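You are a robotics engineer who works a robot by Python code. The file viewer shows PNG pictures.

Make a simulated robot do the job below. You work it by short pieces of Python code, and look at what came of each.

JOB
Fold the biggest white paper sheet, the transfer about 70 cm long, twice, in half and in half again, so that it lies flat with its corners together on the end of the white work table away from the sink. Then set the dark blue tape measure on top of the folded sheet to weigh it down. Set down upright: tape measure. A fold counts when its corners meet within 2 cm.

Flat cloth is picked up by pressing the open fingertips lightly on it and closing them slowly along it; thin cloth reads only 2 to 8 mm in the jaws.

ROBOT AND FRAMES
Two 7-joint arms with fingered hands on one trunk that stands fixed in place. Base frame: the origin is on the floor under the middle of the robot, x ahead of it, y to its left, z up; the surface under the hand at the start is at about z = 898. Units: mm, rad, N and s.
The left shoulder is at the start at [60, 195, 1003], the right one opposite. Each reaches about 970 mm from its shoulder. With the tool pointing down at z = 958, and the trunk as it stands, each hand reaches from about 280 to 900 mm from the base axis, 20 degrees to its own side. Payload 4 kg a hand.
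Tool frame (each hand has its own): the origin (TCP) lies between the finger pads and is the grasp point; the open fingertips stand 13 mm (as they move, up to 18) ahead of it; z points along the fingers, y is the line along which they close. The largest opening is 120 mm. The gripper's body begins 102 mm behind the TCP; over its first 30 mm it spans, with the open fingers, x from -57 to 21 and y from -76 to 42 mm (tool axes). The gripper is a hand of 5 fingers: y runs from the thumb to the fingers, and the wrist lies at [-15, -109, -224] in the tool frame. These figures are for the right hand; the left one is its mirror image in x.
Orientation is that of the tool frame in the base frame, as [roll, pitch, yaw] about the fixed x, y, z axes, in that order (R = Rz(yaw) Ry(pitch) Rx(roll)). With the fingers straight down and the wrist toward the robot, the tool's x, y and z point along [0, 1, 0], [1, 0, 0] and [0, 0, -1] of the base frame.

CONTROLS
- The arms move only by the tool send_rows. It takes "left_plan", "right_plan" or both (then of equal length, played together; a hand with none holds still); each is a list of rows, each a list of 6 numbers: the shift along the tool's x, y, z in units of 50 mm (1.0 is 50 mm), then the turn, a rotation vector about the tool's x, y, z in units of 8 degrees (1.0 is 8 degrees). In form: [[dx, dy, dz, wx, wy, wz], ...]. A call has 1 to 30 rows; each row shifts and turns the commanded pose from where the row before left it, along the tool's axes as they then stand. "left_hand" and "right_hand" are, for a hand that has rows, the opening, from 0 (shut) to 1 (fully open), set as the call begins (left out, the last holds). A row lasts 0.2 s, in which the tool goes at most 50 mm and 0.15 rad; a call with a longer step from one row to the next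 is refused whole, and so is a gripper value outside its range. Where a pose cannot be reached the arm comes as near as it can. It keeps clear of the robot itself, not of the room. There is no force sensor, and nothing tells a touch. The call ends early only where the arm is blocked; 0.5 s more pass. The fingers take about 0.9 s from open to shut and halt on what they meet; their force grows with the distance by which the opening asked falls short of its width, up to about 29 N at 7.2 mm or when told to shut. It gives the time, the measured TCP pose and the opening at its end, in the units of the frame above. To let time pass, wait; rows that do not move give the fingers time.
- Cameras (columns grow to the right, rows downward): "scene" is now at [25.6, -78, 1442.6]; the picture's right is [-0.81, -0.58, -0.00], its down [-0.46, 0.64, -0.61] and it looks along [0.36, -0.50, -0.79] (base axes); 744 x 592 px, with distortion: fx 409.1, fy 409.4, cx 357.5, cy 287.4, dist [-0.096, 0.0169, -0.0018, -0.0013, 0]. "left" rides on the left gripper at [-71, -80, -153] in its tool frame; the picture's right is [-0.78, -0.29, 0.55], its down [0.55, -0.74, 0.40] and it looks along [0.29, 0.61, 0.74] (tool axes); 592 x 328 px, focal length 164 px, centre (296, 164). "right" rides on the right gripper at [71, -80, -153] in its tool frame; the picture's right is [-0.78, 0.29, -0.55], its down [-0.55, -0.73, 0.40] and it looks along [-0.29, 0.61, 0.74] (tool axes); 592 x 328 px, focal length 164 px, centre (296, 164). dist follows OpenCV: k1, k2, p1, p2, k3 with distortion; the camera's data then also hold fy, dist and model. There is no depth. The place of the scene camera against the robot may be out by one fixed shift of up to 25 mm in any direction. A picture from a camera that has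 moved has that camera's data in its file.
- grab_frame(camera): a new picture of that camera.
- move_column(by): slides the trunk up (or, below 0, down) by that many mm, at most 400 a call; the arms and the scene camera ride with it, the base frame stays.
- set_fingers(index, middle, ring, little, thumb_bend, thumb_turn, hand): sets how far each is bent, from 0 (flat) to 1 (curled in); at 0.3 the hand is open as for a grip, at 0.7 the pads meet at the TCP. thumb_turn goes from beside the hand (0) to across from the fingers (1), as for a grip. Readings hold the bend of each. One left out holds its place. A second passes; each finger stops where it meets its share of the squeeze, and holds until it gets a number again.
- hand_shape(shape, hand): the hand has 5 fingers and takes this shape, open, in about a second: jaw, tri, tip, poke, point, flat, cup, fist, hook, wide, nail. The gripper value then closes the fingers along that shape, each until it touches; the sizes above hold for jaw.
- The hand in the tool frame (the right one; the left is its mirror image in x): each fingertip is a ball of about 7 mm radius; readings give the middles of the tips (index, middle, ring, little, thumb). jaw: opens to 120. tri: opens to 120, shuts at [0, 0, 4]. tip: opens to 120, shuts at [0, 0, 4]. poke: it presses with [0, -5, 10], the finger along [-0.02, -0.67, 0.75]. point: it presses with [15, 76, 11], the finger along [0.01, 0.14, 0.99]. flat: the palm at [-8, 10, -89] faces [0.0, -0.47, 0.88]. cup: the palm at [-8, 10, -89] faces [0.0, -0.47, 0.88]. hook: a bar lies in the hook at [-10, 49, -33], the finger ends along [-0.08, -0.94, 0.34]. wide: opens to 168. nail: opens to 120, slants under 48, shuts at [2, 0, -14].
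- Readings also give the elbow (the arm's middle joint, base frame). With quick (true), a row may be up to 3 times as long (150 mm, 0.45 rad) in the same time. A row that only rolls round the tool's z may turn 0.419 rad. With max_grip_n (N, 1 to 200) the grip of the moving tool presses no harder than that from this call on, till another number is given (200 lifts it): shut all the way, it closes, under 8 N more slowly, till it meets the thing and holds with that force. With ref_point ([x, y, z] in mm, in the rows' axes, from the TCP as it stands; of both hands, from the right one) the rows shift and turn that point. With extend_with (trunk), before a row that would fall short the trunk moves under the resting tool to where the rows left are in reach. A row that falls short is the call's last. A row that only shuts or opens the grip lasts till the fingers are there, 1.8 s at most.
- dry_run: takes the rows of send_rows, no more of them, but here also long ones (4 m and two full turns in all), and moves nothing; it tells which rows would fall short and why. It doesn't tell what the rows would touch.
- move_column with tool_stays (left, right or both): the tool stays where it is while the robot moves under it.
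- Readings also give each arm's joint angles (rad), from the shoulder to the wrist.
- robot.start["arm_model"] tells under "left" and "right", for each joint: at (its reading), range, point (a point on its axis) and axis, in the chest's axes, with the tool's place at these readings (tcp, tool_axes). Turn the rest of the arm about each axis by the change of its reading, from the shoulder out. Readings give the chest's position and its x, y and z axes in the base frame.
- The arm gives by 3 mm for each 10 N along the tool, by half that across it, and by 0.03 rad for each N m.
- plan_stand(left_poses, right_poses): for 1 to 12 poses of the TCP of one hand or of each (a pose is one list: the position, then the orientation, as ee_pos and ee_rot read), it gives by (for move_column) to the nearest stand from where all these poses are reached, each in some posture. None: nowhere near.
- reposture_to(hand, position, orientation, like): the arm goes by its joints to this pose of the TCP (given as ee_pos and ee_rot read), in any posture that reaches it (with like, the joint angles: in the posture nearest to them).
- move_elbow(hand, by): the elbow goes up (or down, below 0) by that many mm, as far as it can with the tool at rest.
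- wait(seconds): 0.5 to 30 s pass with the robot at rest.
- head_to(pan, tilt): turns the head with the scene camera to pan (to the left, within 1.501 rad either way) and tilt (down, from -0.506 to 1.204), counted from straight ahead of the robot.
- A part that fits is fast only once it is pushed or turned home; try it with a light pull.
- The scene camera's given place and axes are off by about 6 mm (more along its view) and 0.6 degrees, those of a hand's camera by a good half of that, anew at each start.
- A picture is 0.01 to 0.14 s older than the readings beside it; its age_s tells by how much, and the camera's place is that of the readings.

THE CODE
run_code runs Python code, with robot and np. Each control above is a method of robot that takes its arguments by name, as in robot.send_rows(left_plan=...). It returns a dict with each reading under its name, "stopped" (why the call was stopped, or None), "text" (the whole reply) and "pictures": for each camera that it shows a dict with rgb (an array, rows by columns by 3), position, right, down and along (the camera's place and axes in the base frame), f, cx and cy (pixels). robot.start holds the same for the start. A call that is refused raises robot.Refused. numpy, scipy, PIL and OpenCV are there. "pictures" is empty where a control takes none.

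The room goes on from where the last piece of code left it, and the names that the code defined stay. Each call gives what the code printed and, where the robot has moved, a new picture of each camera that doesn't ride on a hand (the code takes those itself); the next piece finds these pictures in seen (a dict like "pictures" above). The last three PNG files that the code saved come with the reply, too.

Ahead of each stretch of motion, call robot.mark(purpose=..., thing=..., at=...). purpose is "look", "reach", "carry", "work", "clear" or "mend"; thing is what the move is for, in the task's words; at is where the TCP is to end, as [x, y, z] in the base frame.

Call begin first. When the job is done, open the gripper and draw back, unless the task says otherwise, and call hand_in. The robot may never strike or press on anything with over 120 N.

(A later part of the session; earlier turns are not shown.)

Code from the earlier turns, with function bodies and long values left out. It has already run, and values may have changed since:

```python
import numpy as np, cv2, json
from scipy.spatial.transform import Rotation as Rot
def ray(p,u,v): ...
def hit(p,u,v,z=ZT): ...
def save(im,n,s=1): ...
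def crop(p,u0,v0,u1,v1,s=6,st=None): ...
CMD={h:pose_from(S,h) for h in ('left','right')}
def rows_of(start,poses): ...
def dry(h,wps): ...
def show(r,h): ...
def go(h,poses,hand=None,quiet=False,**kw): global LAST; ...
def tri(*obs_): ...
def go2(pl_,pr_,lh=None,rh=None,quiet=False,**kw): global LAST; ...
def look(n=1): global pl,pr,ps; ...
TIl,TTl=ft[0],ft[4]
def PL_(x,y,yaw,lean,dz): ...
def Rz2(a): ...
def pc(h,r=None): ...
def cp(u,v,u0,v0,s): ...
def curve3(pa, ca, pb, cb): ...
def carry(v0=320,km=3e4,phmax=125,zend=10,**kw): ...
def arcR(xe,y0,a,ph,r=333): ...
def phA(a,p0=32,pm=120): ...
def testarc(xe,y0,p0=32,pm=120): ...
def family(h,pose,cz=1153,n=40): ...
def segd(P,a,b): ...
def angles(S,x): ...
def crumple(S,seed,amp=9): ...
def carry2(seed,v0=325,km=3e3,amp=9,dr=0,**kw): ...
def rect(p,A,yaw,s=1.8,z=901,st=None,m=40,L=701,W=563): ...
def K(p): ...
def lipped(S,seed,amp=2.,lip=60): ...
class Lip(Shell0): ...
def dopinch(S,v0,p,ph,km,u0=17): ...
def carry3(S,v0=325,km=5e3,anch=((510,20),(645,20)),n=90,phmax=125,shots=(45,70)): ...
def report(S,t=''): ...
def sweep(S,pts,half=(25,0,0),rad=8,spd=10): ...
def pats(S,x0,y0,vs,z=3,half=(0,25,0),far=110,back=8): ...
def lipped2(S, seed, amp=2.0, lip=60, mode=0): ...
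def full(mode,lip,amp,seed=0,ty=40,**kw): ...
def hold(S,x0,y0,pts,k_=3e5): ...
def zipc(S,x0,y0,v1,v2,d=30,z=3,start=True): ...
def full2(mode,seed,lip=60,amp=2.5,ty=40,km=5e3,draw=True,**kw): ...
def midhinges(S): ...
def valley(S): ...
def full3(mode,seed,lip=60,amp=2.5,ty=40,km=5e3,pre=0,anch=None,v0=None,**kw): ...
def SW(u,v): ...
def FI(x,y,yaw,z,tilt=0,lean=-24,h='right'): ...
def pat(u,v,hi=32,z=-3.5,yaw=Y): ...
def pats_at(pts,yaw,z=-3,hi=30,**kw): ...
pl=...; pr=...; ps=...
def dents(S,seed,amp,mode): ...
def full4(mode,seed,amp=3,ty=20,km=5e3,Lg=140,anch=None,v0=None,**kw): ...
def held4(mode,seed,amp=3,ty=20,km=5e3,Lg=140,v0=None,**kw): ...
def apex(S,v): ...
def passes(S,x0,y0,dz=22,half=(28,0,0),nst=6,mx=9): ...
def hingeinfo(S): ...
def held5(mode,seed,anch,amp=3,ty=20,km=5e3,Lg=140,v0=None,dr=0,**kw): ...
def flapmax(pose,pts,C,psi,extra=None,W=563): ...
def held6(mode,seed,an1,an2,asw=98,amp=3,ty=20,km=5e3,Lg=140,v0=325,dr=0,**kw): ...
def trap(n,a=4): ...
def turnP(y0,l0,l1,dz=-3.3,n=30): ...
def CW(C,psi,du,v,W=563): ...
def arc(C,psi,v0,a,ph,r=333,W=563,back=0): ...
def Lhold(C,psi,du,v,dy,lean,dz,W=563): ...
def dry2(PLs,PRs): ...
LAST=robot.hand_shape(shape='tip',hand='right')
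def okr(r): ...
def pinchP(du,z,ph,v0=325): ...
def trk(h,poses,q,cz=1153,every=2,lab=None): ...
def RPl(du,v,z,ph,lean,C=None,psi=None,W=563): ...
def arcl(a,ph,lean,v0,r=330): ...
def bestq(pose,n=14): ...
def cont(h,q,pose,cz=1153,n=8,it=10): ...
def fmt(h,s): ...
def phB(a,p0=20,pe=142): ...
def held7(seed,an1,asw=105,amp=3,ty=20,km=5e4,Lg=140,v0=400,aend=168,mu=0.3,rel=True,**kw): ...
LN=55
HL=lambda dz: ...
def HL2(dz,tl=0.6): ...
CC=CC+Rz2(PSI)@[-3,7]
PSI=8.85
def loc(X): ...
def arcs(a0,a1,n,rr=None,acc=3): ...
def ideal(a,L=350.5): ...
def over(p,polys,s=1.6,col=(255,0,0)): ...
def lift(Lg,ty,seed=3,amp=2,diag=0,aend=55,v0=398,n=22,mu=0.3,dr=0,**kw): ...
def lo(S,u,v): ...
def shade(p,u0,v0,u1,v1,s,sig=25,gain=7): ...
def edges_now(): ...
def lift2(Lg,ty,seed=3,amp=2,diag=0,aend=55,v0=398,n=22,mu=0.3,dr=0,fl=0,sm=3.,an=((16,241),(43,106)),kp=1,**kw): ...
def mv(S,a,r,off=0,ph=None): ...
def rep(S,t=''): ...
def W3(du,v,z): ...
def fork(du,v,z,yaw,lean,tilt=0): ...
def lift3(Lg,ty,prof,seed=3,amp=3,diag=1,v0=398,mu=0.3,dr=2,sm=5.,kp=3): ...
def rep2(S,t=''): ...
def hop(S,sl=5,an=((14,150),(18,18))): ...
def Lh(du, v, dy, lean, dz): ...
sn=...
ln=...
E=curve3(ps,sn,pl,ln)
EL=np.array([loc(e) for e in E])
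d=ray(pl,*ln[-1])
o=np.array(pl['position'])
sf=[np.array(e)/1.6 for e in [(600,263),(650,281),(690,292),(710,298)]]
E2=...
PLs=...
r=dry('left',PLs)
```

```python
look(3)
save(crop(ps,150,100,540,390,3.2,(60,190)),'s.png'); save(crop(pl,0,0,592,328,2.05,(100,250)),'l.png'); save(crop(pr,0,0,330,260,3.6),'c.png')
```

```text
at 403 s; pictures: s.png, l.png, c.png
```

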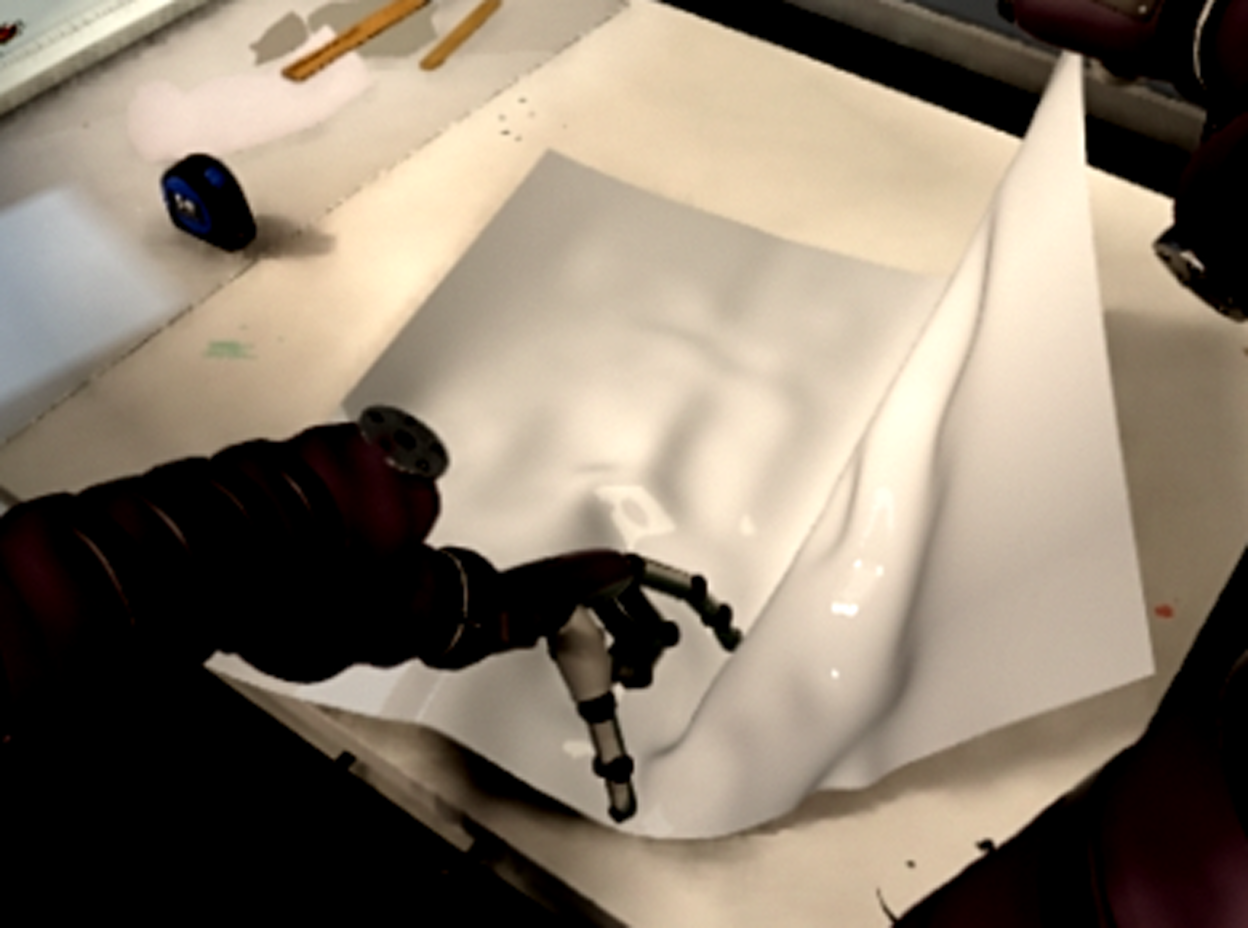

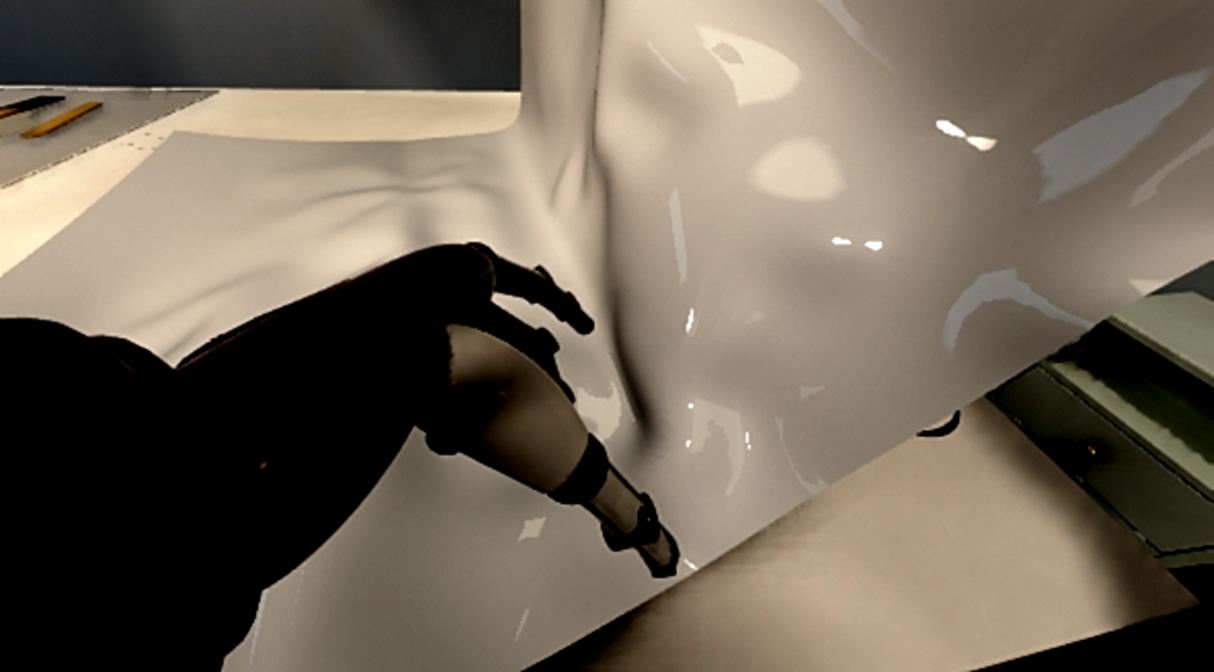

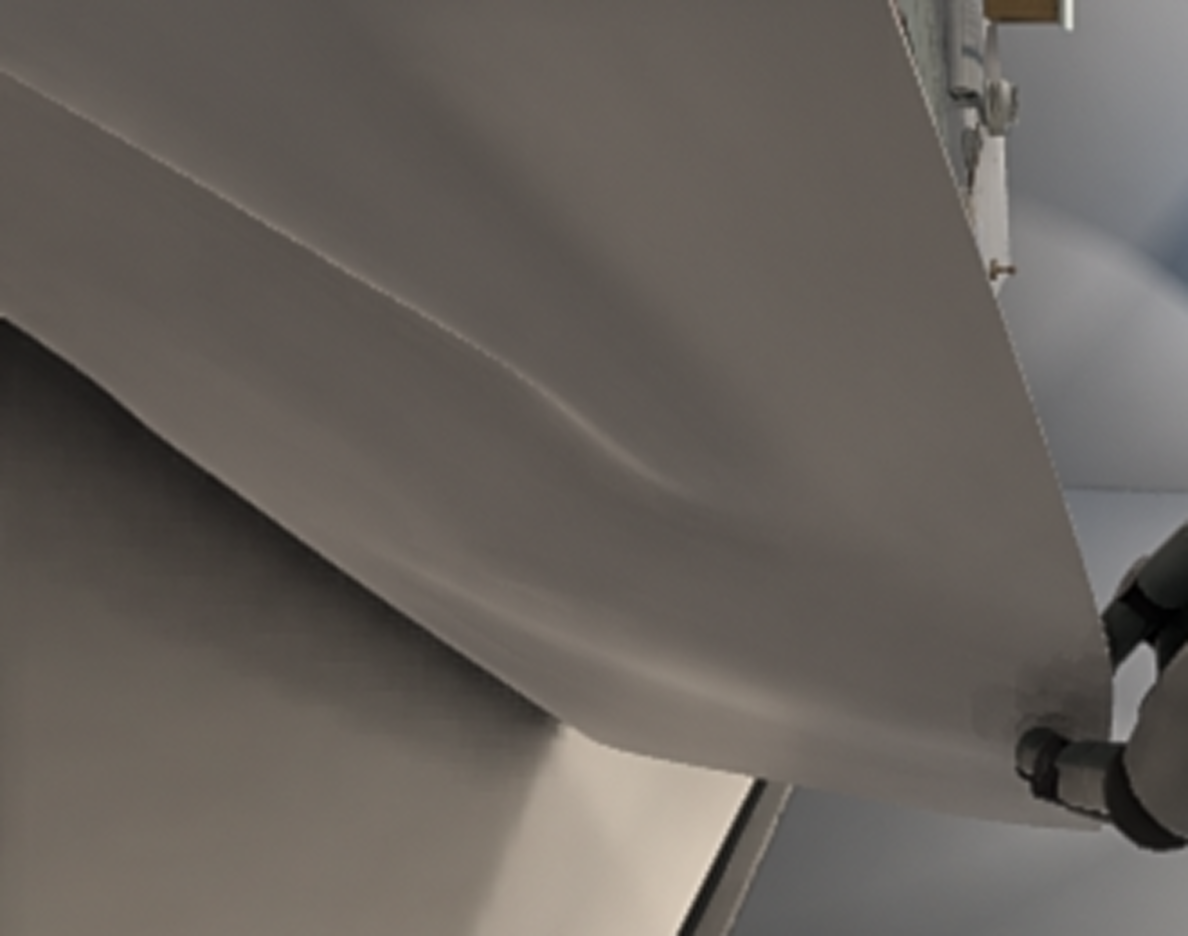

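```python
c_=lambda e: cp(*e,150,100,3.2); l_=lambda e: cp(*e,0,0,2.05); r_=lambda e: cp(*e,0,0,3.6)
t=tri((ps,c_((549,149))),(pl,l_((175,130)))); print('far-right',loc(t[0]).round(1),t[1])
E=curve3(ps,[c_(e) for e in [(480,235),(420,305),(345,403)]],pl,[l_(e) for e in [(175,130),(130,172),(60,230),(0,277),(-80,340)]]); print('right edge',np.c_[[loc(e) for e in E],E[:,3]].round(1))
ln=[l_(e) for e in [(420,730),(520,672),(600,627),(700,567),(820,492),(915,437),(990,392),(1110,320),(1214,262),(1400,150),(1700,-30)]]
E=curve3(ps,[c_(e) for e in [(450,737),(520,778),(570,808),(630,831),(690,838),(750,830),(795,808),(825,789),(865,787),(900,764),(1000,727),(1154,671)]],pl,ln); EL=np.array([loc(e) for e in E]); print('near edge',np.c_[EL,E[:,3]].round(1))
print(np.cumsum(np.linalg.norm(np.diff(EL[::-1],axis=0),axis=1)).round())
E=curve3(ps,[c_(e) for e in [(1084,100),(1090,180),(1100,280)]],pr,[r_(e) for e in [(1112,700),(1103,630),(1060,480),(995,290),(940,140),(888,0)]]); print('top',np.c_[[loc(e) for e in E],E[:,3]].round(1))
E=curve3(pr,[r_(e) for e in [(565,728),(605,747),(680,765),(755,777)]],pl,[l_(e) for e in [(380,142),(450,137),(500,131),(517,122),(521,90),(521,0)]]); print('far edge',np.c_[[loc(e) for e in E],E[:,3]].round(1))
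print('outer contact',[loc(hit(pr,*r_(e),z=z)).round().tolist() for e,z in [((0,315),905),((150,428),905),((350,575),905),((560,725),905)]])
d=ray(ps,*c_((1154,671))); o=np.array(ps['position'])
for t in range(470,600,20): X=o+t*d; print(t,loc(X).round(),np.linalg.norm(X-pc('right')).round())
print([loc(np.array(x)).round(1) for x in ([273,-494.1,906.3],[255.6,-360.8,905.7])])
```

```text
far-right [370.7 544.4  24.6] [[-0.8, -0.1], [1.5, -0.1]]
right edge [[356.5 413.5  26.4   0.2]
 [352.4 320.2  25.5   0.1]
 [340.7 205.7  26.3   7.1]]
near edge [[ 127.5    8.2   20.9   31.1]
 [  77.4    3.9   19.6    0.1]
 [  46.8    6.8    4.5    0.2]
 [   9.6   10.8    1.7    0.2]
 [ -26.2   15.5   16.6    0.3]
 [ -59.6   18.6   50.4    0.3]
 [ -81.1   20.7   89.8    0.2]
 [ -93.8   21.8  118.1    0.4]
 [-112.3   23.   133.1    0.6]
 [-124.7   24.8  161.8    0.8]
 [-159.9   45.2  190.2   54.2]
 [-261.3  436.7 -212.2  125.1]]
[570. 620. 651. 675. 706. 751. 799. 838. 875. 910. 960.]
top [[ -87.3  315.1  330.8    0.1]
 [-106.4  260.6  323.9    0.4]
 [ -90.7  830.1 -147.   175.7]]
far edge [[  0.  562.3   8.9   1.6]
 [ 15.7 625.9 -14.4   0. ]
 [ 69.4 789.8 -70.8   0.1]
 [-20.6 571.4 133.    0.2]]
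outer contact [[6.0, 310.0, 6.0], [4.0, 348.0, 6.0], [2.0, 422.0, 6.0], [1.0, 561.0, 6.0]]
470 [-200.    1.  319.] 420.0
490 [-202.   14.  304.] 408.0
510 [-204.   26.  289.] 398.0
530 [-206.   39.  273.] 388.0
550 [-207.   52.  258.] 379.0
570 [-209.   64.  242.] 371.0
590 [-211.   77.  227.] 364.0
[array([ 14.9, 156.9,   7.3]), array([18.2, 22.5,  6.7])]
at 403 s; pictures: none, as the robot has not moved
```

```python
N_=CW(CC,PSI,0,12); PSI=11.0; CC=N_+Rz2(PSI)@[0,-281.5]
l0=loc(pc('right')); print(l0,np.hypot(l0[0],l0[2]),np.degrees(np.arctan2(l0[2],-l0[0])))
a0=np.degrees(np.arctan2(l0[2],-l0[0])); f=trap(7,2)
P=[arcl(a,phB(a),LN,l0[1]-0.5+9*min(1,g*1.6),326.5) for g,a in zip(f,a0+(102-a0)*f)]; V0=l0[1]-0.5+9; RR=326.5
print(np.array(rows_of(CMD['right'],P)).round(2))
r=dry('right',P+[arcl(a,phB(a),LN,V0,RR) for a in range(106,125,4)])
if okr(r):
    robot.mark(purpose='work',thing='white paper sheet',at=[float(v) for v in P[-1][0]])
    go('right',P); look(3); l0=loc(pc('right')); print(l0,np.hypot(l0[0],l0[2])); show(LAST,'left')
    save(over(ps,ideal(102)),'s.png')
```

```text
[-80.4686 383.84   315.3108] 325.41681667095196 75.68347691057727
[[-0.    0.21  0.01 -0.25  0.07 -0.1 ]
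 [ 0.    0.47  0.06  0.24 -0.   -0.34]
 [ 0.01  0.56  0.07  0.28  0.   -0.4 ]
 [ 0.02  0.56  0.08  0.28  0.   -0.4 ]
 [ 0.05  0.55  0.05  0.28 -0.   -0.4 ]
 [ 0.05  0.47  0.04  0.24  0.   -0.34]
 [ 0.02  0.19  0.01  0.1  -0.   -0.14]]
every row is in reach
right fingertips at the last pose, as now bent (base frame): [[487.0, -706.0, 1172.0], [485.0, -648.0, 1222.0], [491.0, -650.0, 1239.0], [496.0, -652.0, 1254.0], [475.0, -708.0, 1178.0]]
right t 406.0 pos [379.0, -722.8, 1218.8] cmd [ 378.6 -720.6 1220.6] rot err [ 0.33  0.23 -0.05] w 0.0 stopped None
  bend [0.7, 1.0, 1.0, 1.0, 0.7, 1.0] q [0.59, -0.211, -0.251, 2.091, -1.183, -0.026, -0.412] elbow [23.0, -300.4, 1489.5] chest z 1152.0
  tips [[(384.5), (-726.8), (1215.0)], [(368.8), (-670.5), (1266.0)], [(370.1), (-674.0), (1284.2)], [(370.4), (-676.0), (1298.5)], [(371.2), (-728.6), (1218.1)]]
[ 67.8456 394.6078 317.5436] 324.71055182057916
left t 406.0 pos [269.0, -426.9, 909.5] cmd [ 267.7 -426.2  904.5] rot err [-0.18  0.   -0.13] w 119.7 stopped None
  bend [0.3, 0.93, 0.95, 0.96, 0.22, 0.9] q [-0.712, 1.332, 0.436, 1.274, 0.394, 0.555, -0.654] elbow [315.9, -13.0, 1281.2] chest z 1152.0
  tips [[(275.4), (-493.9), (907.3)], [(308.3), (-413.6), (948.9)], [(326.8), (-407.4), (946.2)], [(341.3), (-406.9), (943.6)], [(262.4), (-357.3), (907.5)]]
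at 406 s; pictures: scene, h.png, s.png
```

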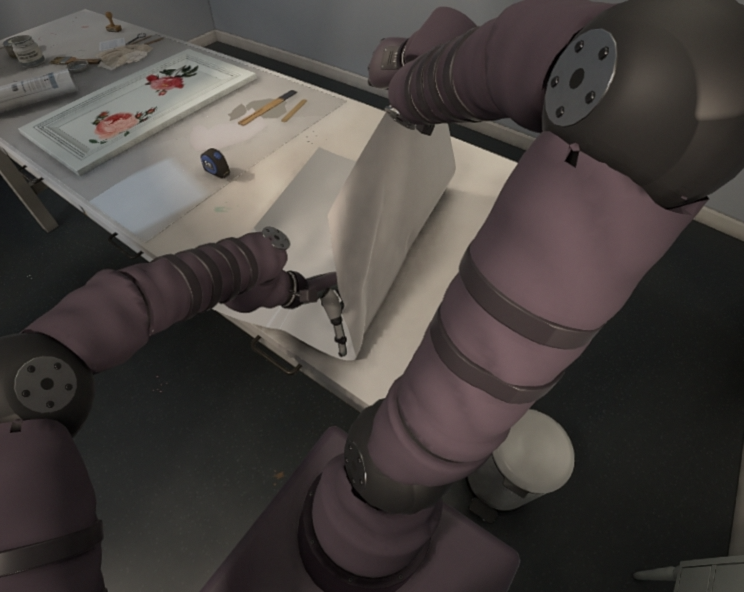

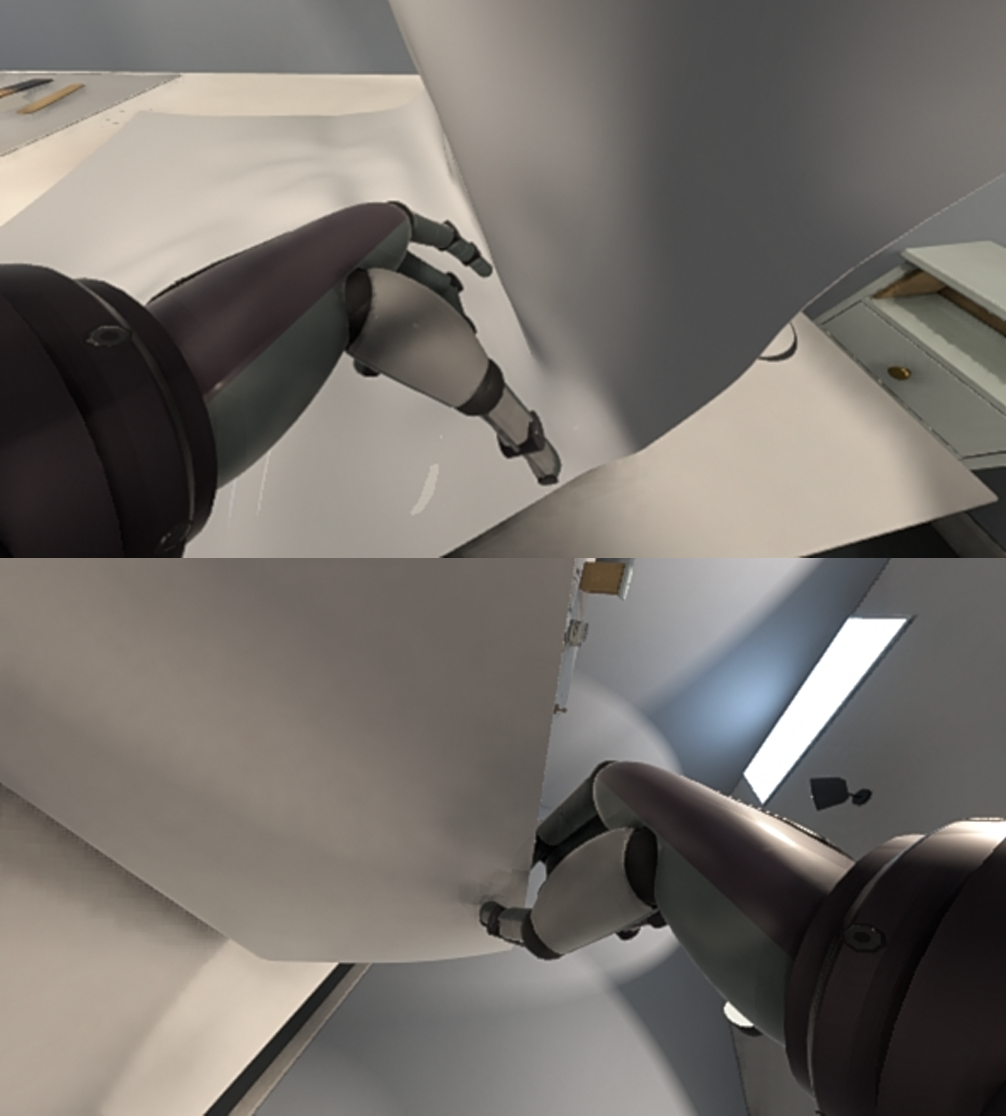

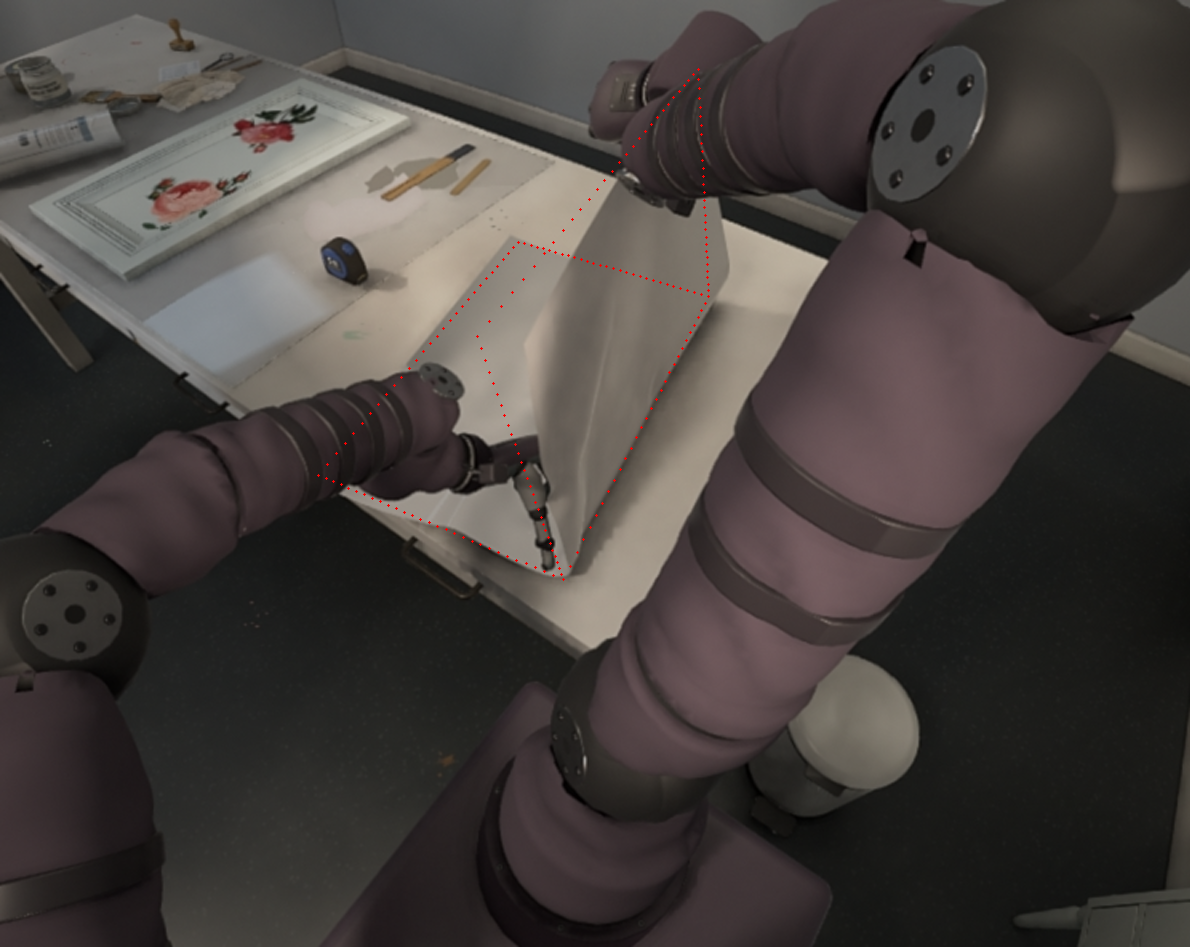

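```python
look(3); print('cam',loc(np.array(pl['position'])).round(),'thumb',loc(np.array([262.4,-357.3,907.5])).round(),'index',loc(np.array([275.4,-493.9,907.3])).round())
save(crop(ps,230,90,480,380,4,(50,180)),'s.png'); save(crop(pl,200,0,592,328,3.1),'l.png')
```

```text
cam [ 61.  -4. 170.] thumb [25.  9.  8.] index [ 12. 146.   8.]
at 407 s; pictures: h.png, s.png, l.png
```

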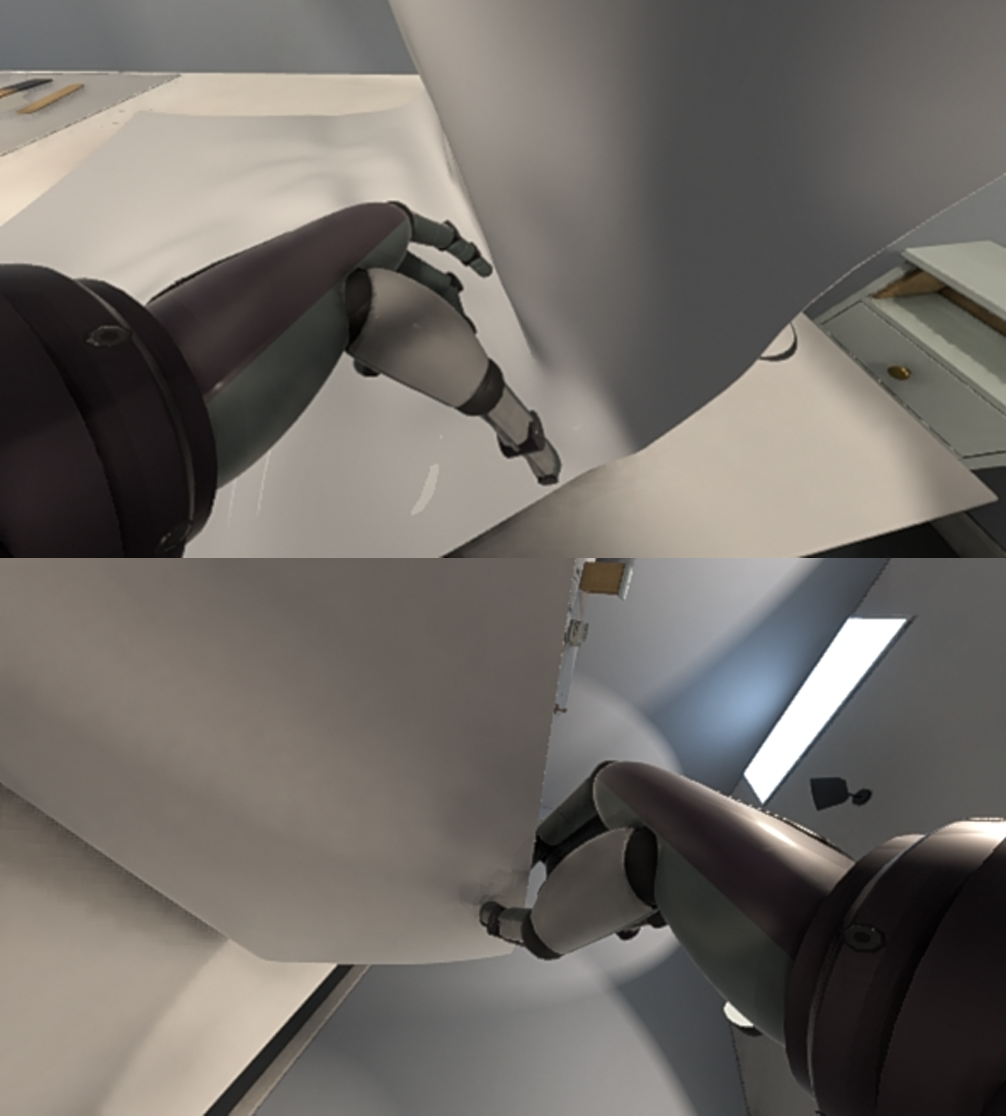

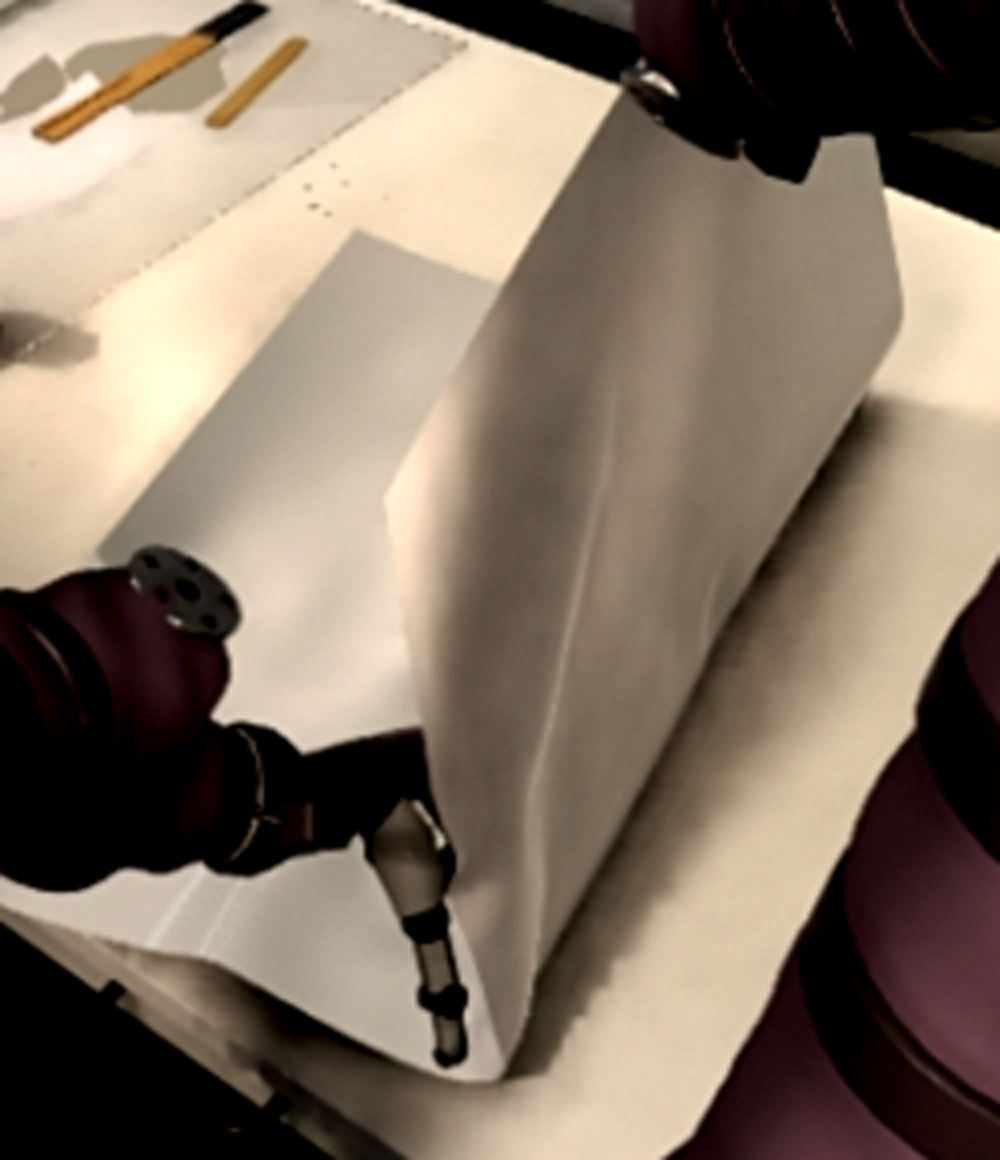

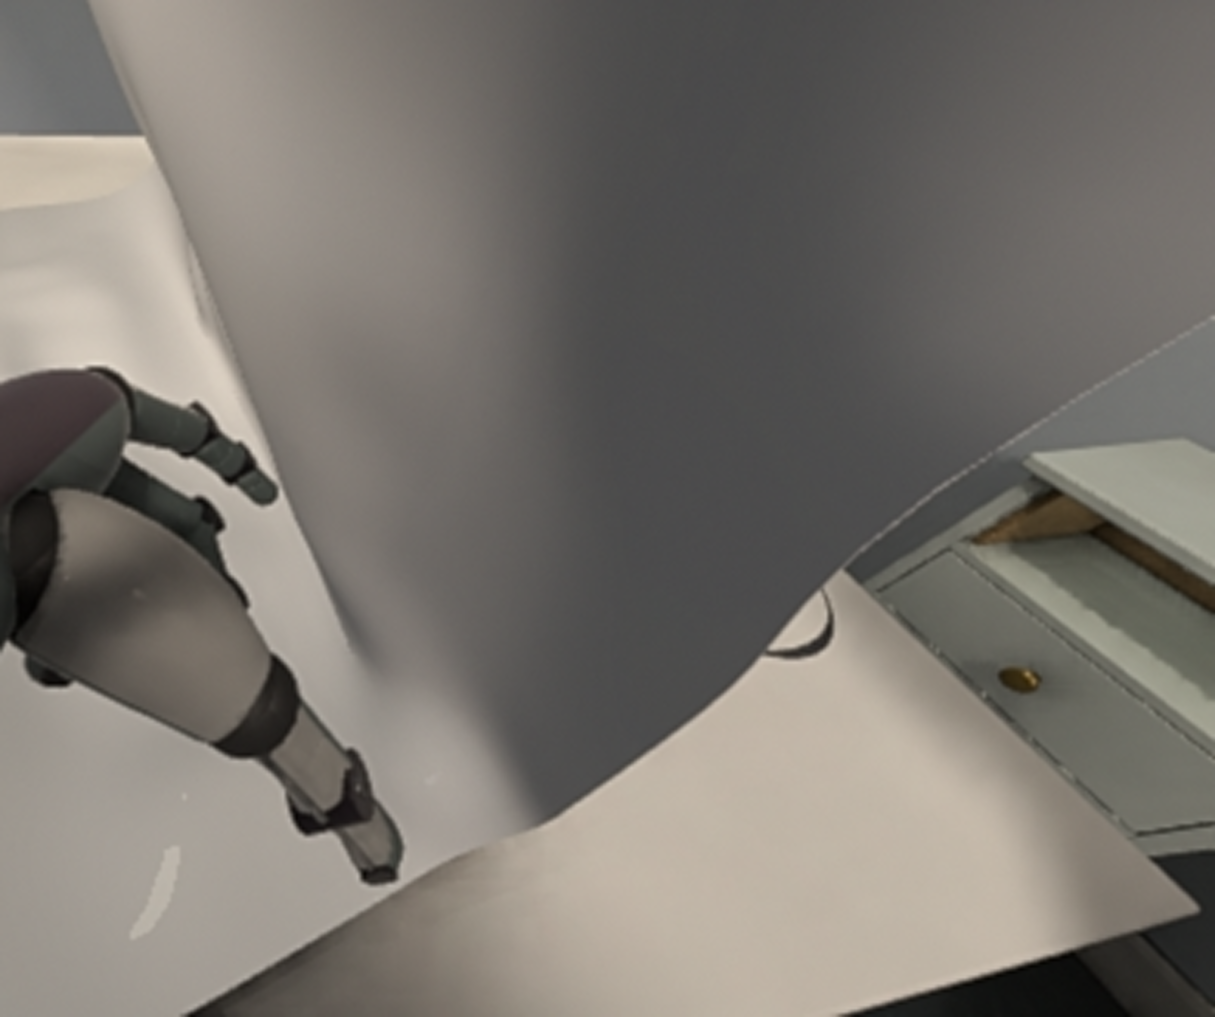

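```python
def piv(T,yaw,lean,dzI):
    p,o=PL_(0,0,yaw,lean,0); ax=np.array([np.sin(np.radians(yaw)),-np.cos(np.radians(yaw)),0]); o=Rot.from_rotvec(ax*np.arcsin(dzI/134)).as_matrix()@o
    return (np.array(T)-o@TTl,o)
T0=CMD['left'][0]+CMD['left'][1]@TTl; y0_=8.85-91.5; print(T0,loc(T0))
f=trap(13,2); PLs=[]
for g in f:
    T=T0+[1.5*g,-1.5*g,1.2*min(1,4*g)*min(1,5*(1-g))]; PLs.append(piv(T,y0_+(PSI-12-y0_)*g,38+2*g,42*np.sin(np.pi*g**1.25)))
PLs.append(PLs[-1])
print([loc(p+o@TIl).round().tolist() for p,o in PLs]); print(np.abs(np.array(rows_of(CMD['left'],PLs))).max(0),np.linalg.norm(np.array(rows_of(CMD['left'],PLs))[:,3:],axis=1).max())
PRs=[CMD['right']]*4+arcs(102,114,10,acc=3)
r=dry2(PLs+[PLs[-1]]*5,PRs+[arcl(a,phB(a),LN,V0,RR) for a in (119,124,129,134,139)])
```

```text
[ 258.8727 -360.2985  902.9   ] [21.1362 11.271   3.9   ]
[[15.0, 145.0, 6.0], [30.0, 145.0, 12.0], [46.0, 142.0, 21.0], [62.0, 137.0, 30.0], [77.0, 130.0, 38.0], [90.0, 121.0, 44.0], [103.0, 111.0, 47.0], [115.0, 100.0, 46.0], [126.0, 89.0, 42.0], [137.0, 77.0, 33.0], [146.0, 63.0, 21.0], [151.0, 50.0, 9.0], [153.0, 44.0, 4.0], [153.0, 44.0, 4.0]]
[0.2049 0.0153 0.1766 0.9166 0.2757 1.0787] 1.0917051376287426
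every row is in reach
at 407 s; pictures: scene
```

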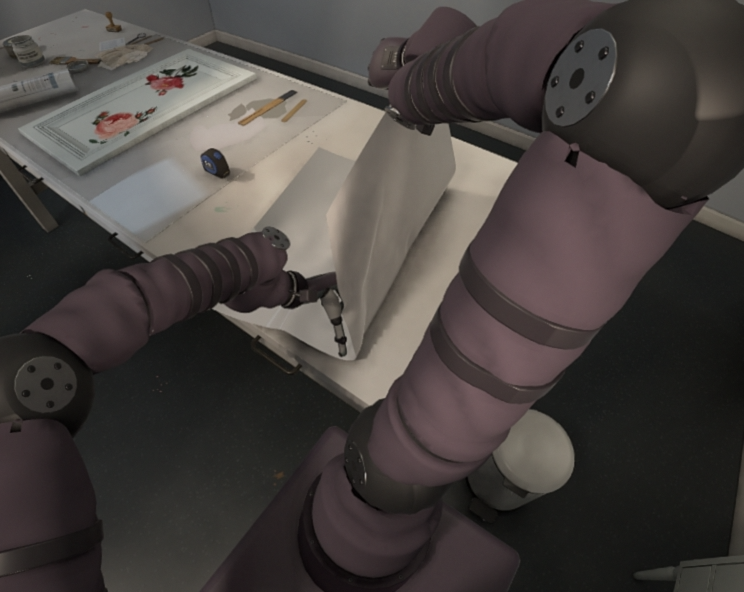

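```python
gs=np.r_[0,0.02,0.02+0.96*trap(12,2),1,1,1]; hs=np.r_[8,20,np.interp(np.arange(12),[0,3,8,11],[28,42,44,34]),18,5,0]
PLs=[piv(T0+[1.5*g,-1.5*g,1.2*min(1,h_/15)],y0_+(PSI-12-y0_)*g,38+2*g,h_) for g,h_ in zip(gs,hs)]; PLs.append(PLs[-1])
print(np.linalg.norm(np.array(rows_of(CMD['left'],PLs))[:,3:],axis=1).round(2))
PRs=[CMD['right']]*4+arcs(102,115,12,acc=3)
r=dry2(PLs,PRs)
if okr(r) and np.linalg.norm(np.array(rows_of(CMD['left'],PLs))[:,3:],axis=1).max()<1.07:
    robot.mark(purpose='work',thing='white paper sheet',at=[float(v) for v in PRs[-1][0]])
    go2(PLs,PRs); look(3); l0=loc(pc('right')); print(l0,np.hypot(l0[0],l0[2]))
    save(over(ps,ideal(115)),'s.png')
```

```text
[0.43 0.68 0.54 0.84 0.97 0.97 0.93 0.93 0.93 0.93 0.93 0.95 0.82 0.38 0.9  0.7  0.27 0.  ]
every row is in reach
left t 410.6 pos [327.4, -363.5, 907.9] cmd [ 326.9 -362.6  904.4] rot err [-0.06 -0.22 -0.38] w 113.7 stopped None
  bend [0.3, 0.93, 0.95, 0.96, 0.13, 0.96] q [-0.08, 1.794, 1.248, 1.951, 0.499, -1.478, -0.827] elbow [395.6, 105.6, 1089.5] chest z 1152.4
  tips [[(394.1), (-369.4), (905.8)], [(320.1), (-321.2), (945.8)], [(316.6), (-302.1), (942.3)], [(318.2), (-287.8), (939.1)], [(257.1), (-360.7), (906.1)]]
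right t 410.6 pos [448.2, -709.0, 1196.7] cmd [ 447.8 -707.1 1196.8] rot err [ 0.24  0.13 -0.28] w 0.0 stopped None
  bend [0.7, 1.0, 1.0, 1.0, 0.7, 1.0] q [1.262, -0.049, 0.532, 1.986, -1.419, 0.155, -0.187] elbow [84.0, -323.3, 1481.1] chest z 1152.4
  tips [[(453.0), (-713.1), (1192.1)], [(446.3), (-655.1), (1243.1)], [(450.8), (-657.8), (1260.8)], [(453.6), (-659.4), (1274.9)], [(440.5), (-714.8), (1197.6)]]
[138.0473 394.2761 295.8582] 326.4799159377069
at 411 s; pictures: scene, h.png, s.png
```

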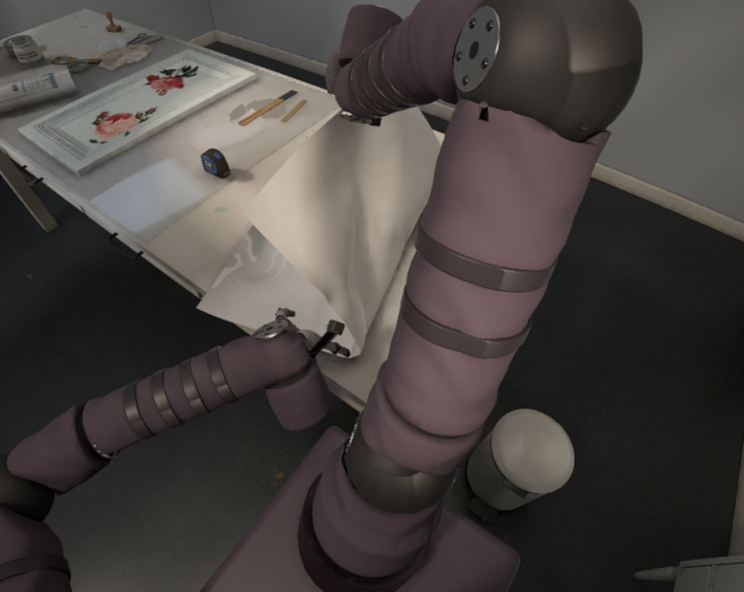

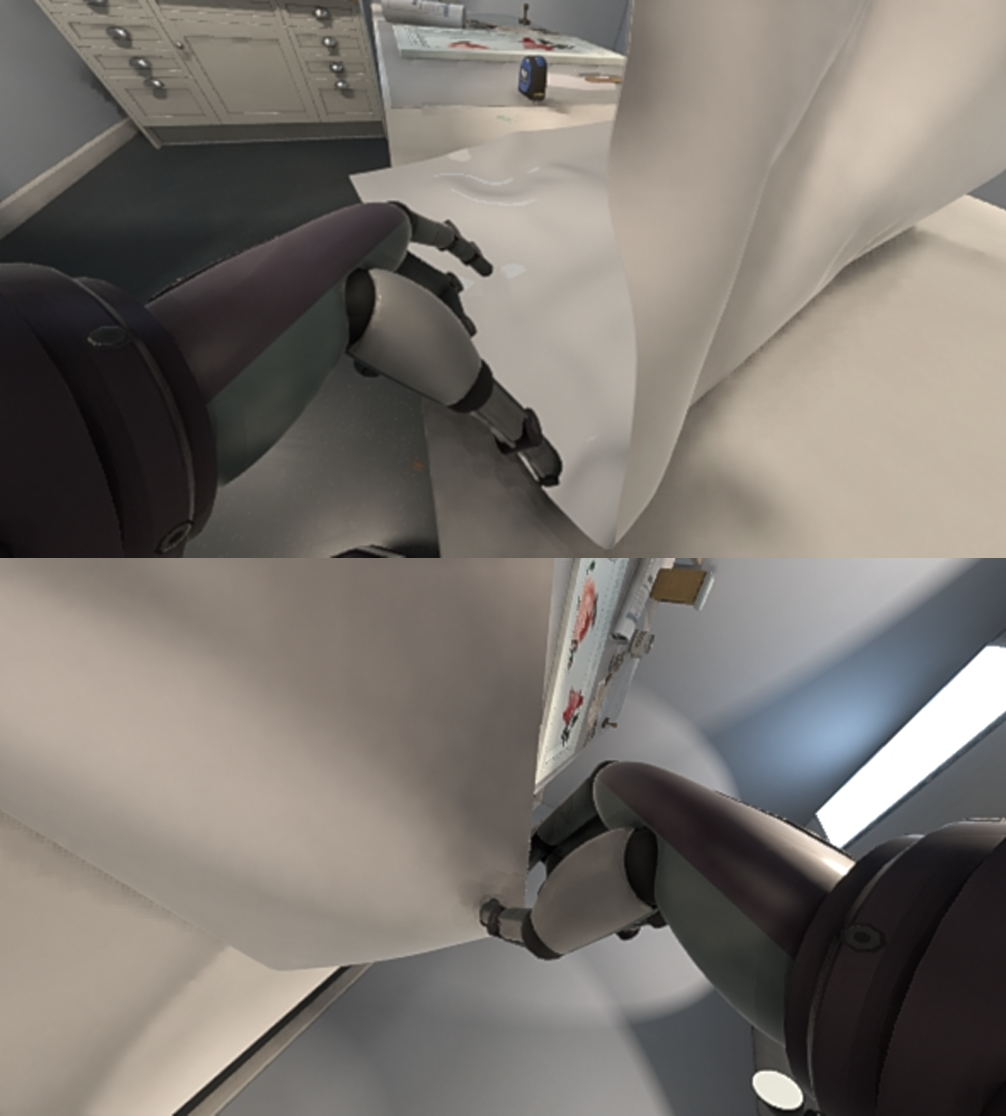

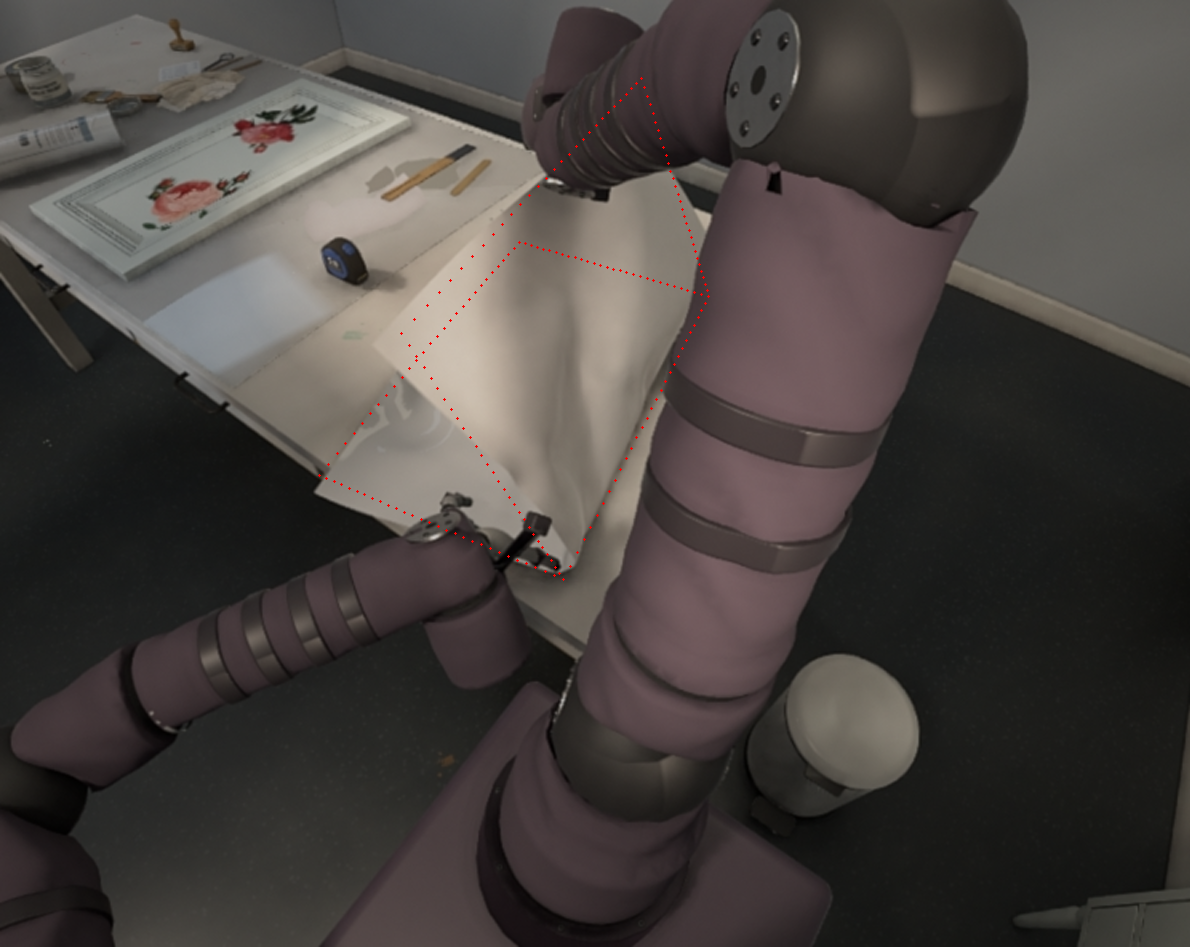

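```python
save(crop(ps,185,190,405,380,5.5,(50,190)),'s.png'); save(crop(pl,180,0,592,328,3),'l.png')
```

```text
at 411 s; pictures: s.png, l.png
```

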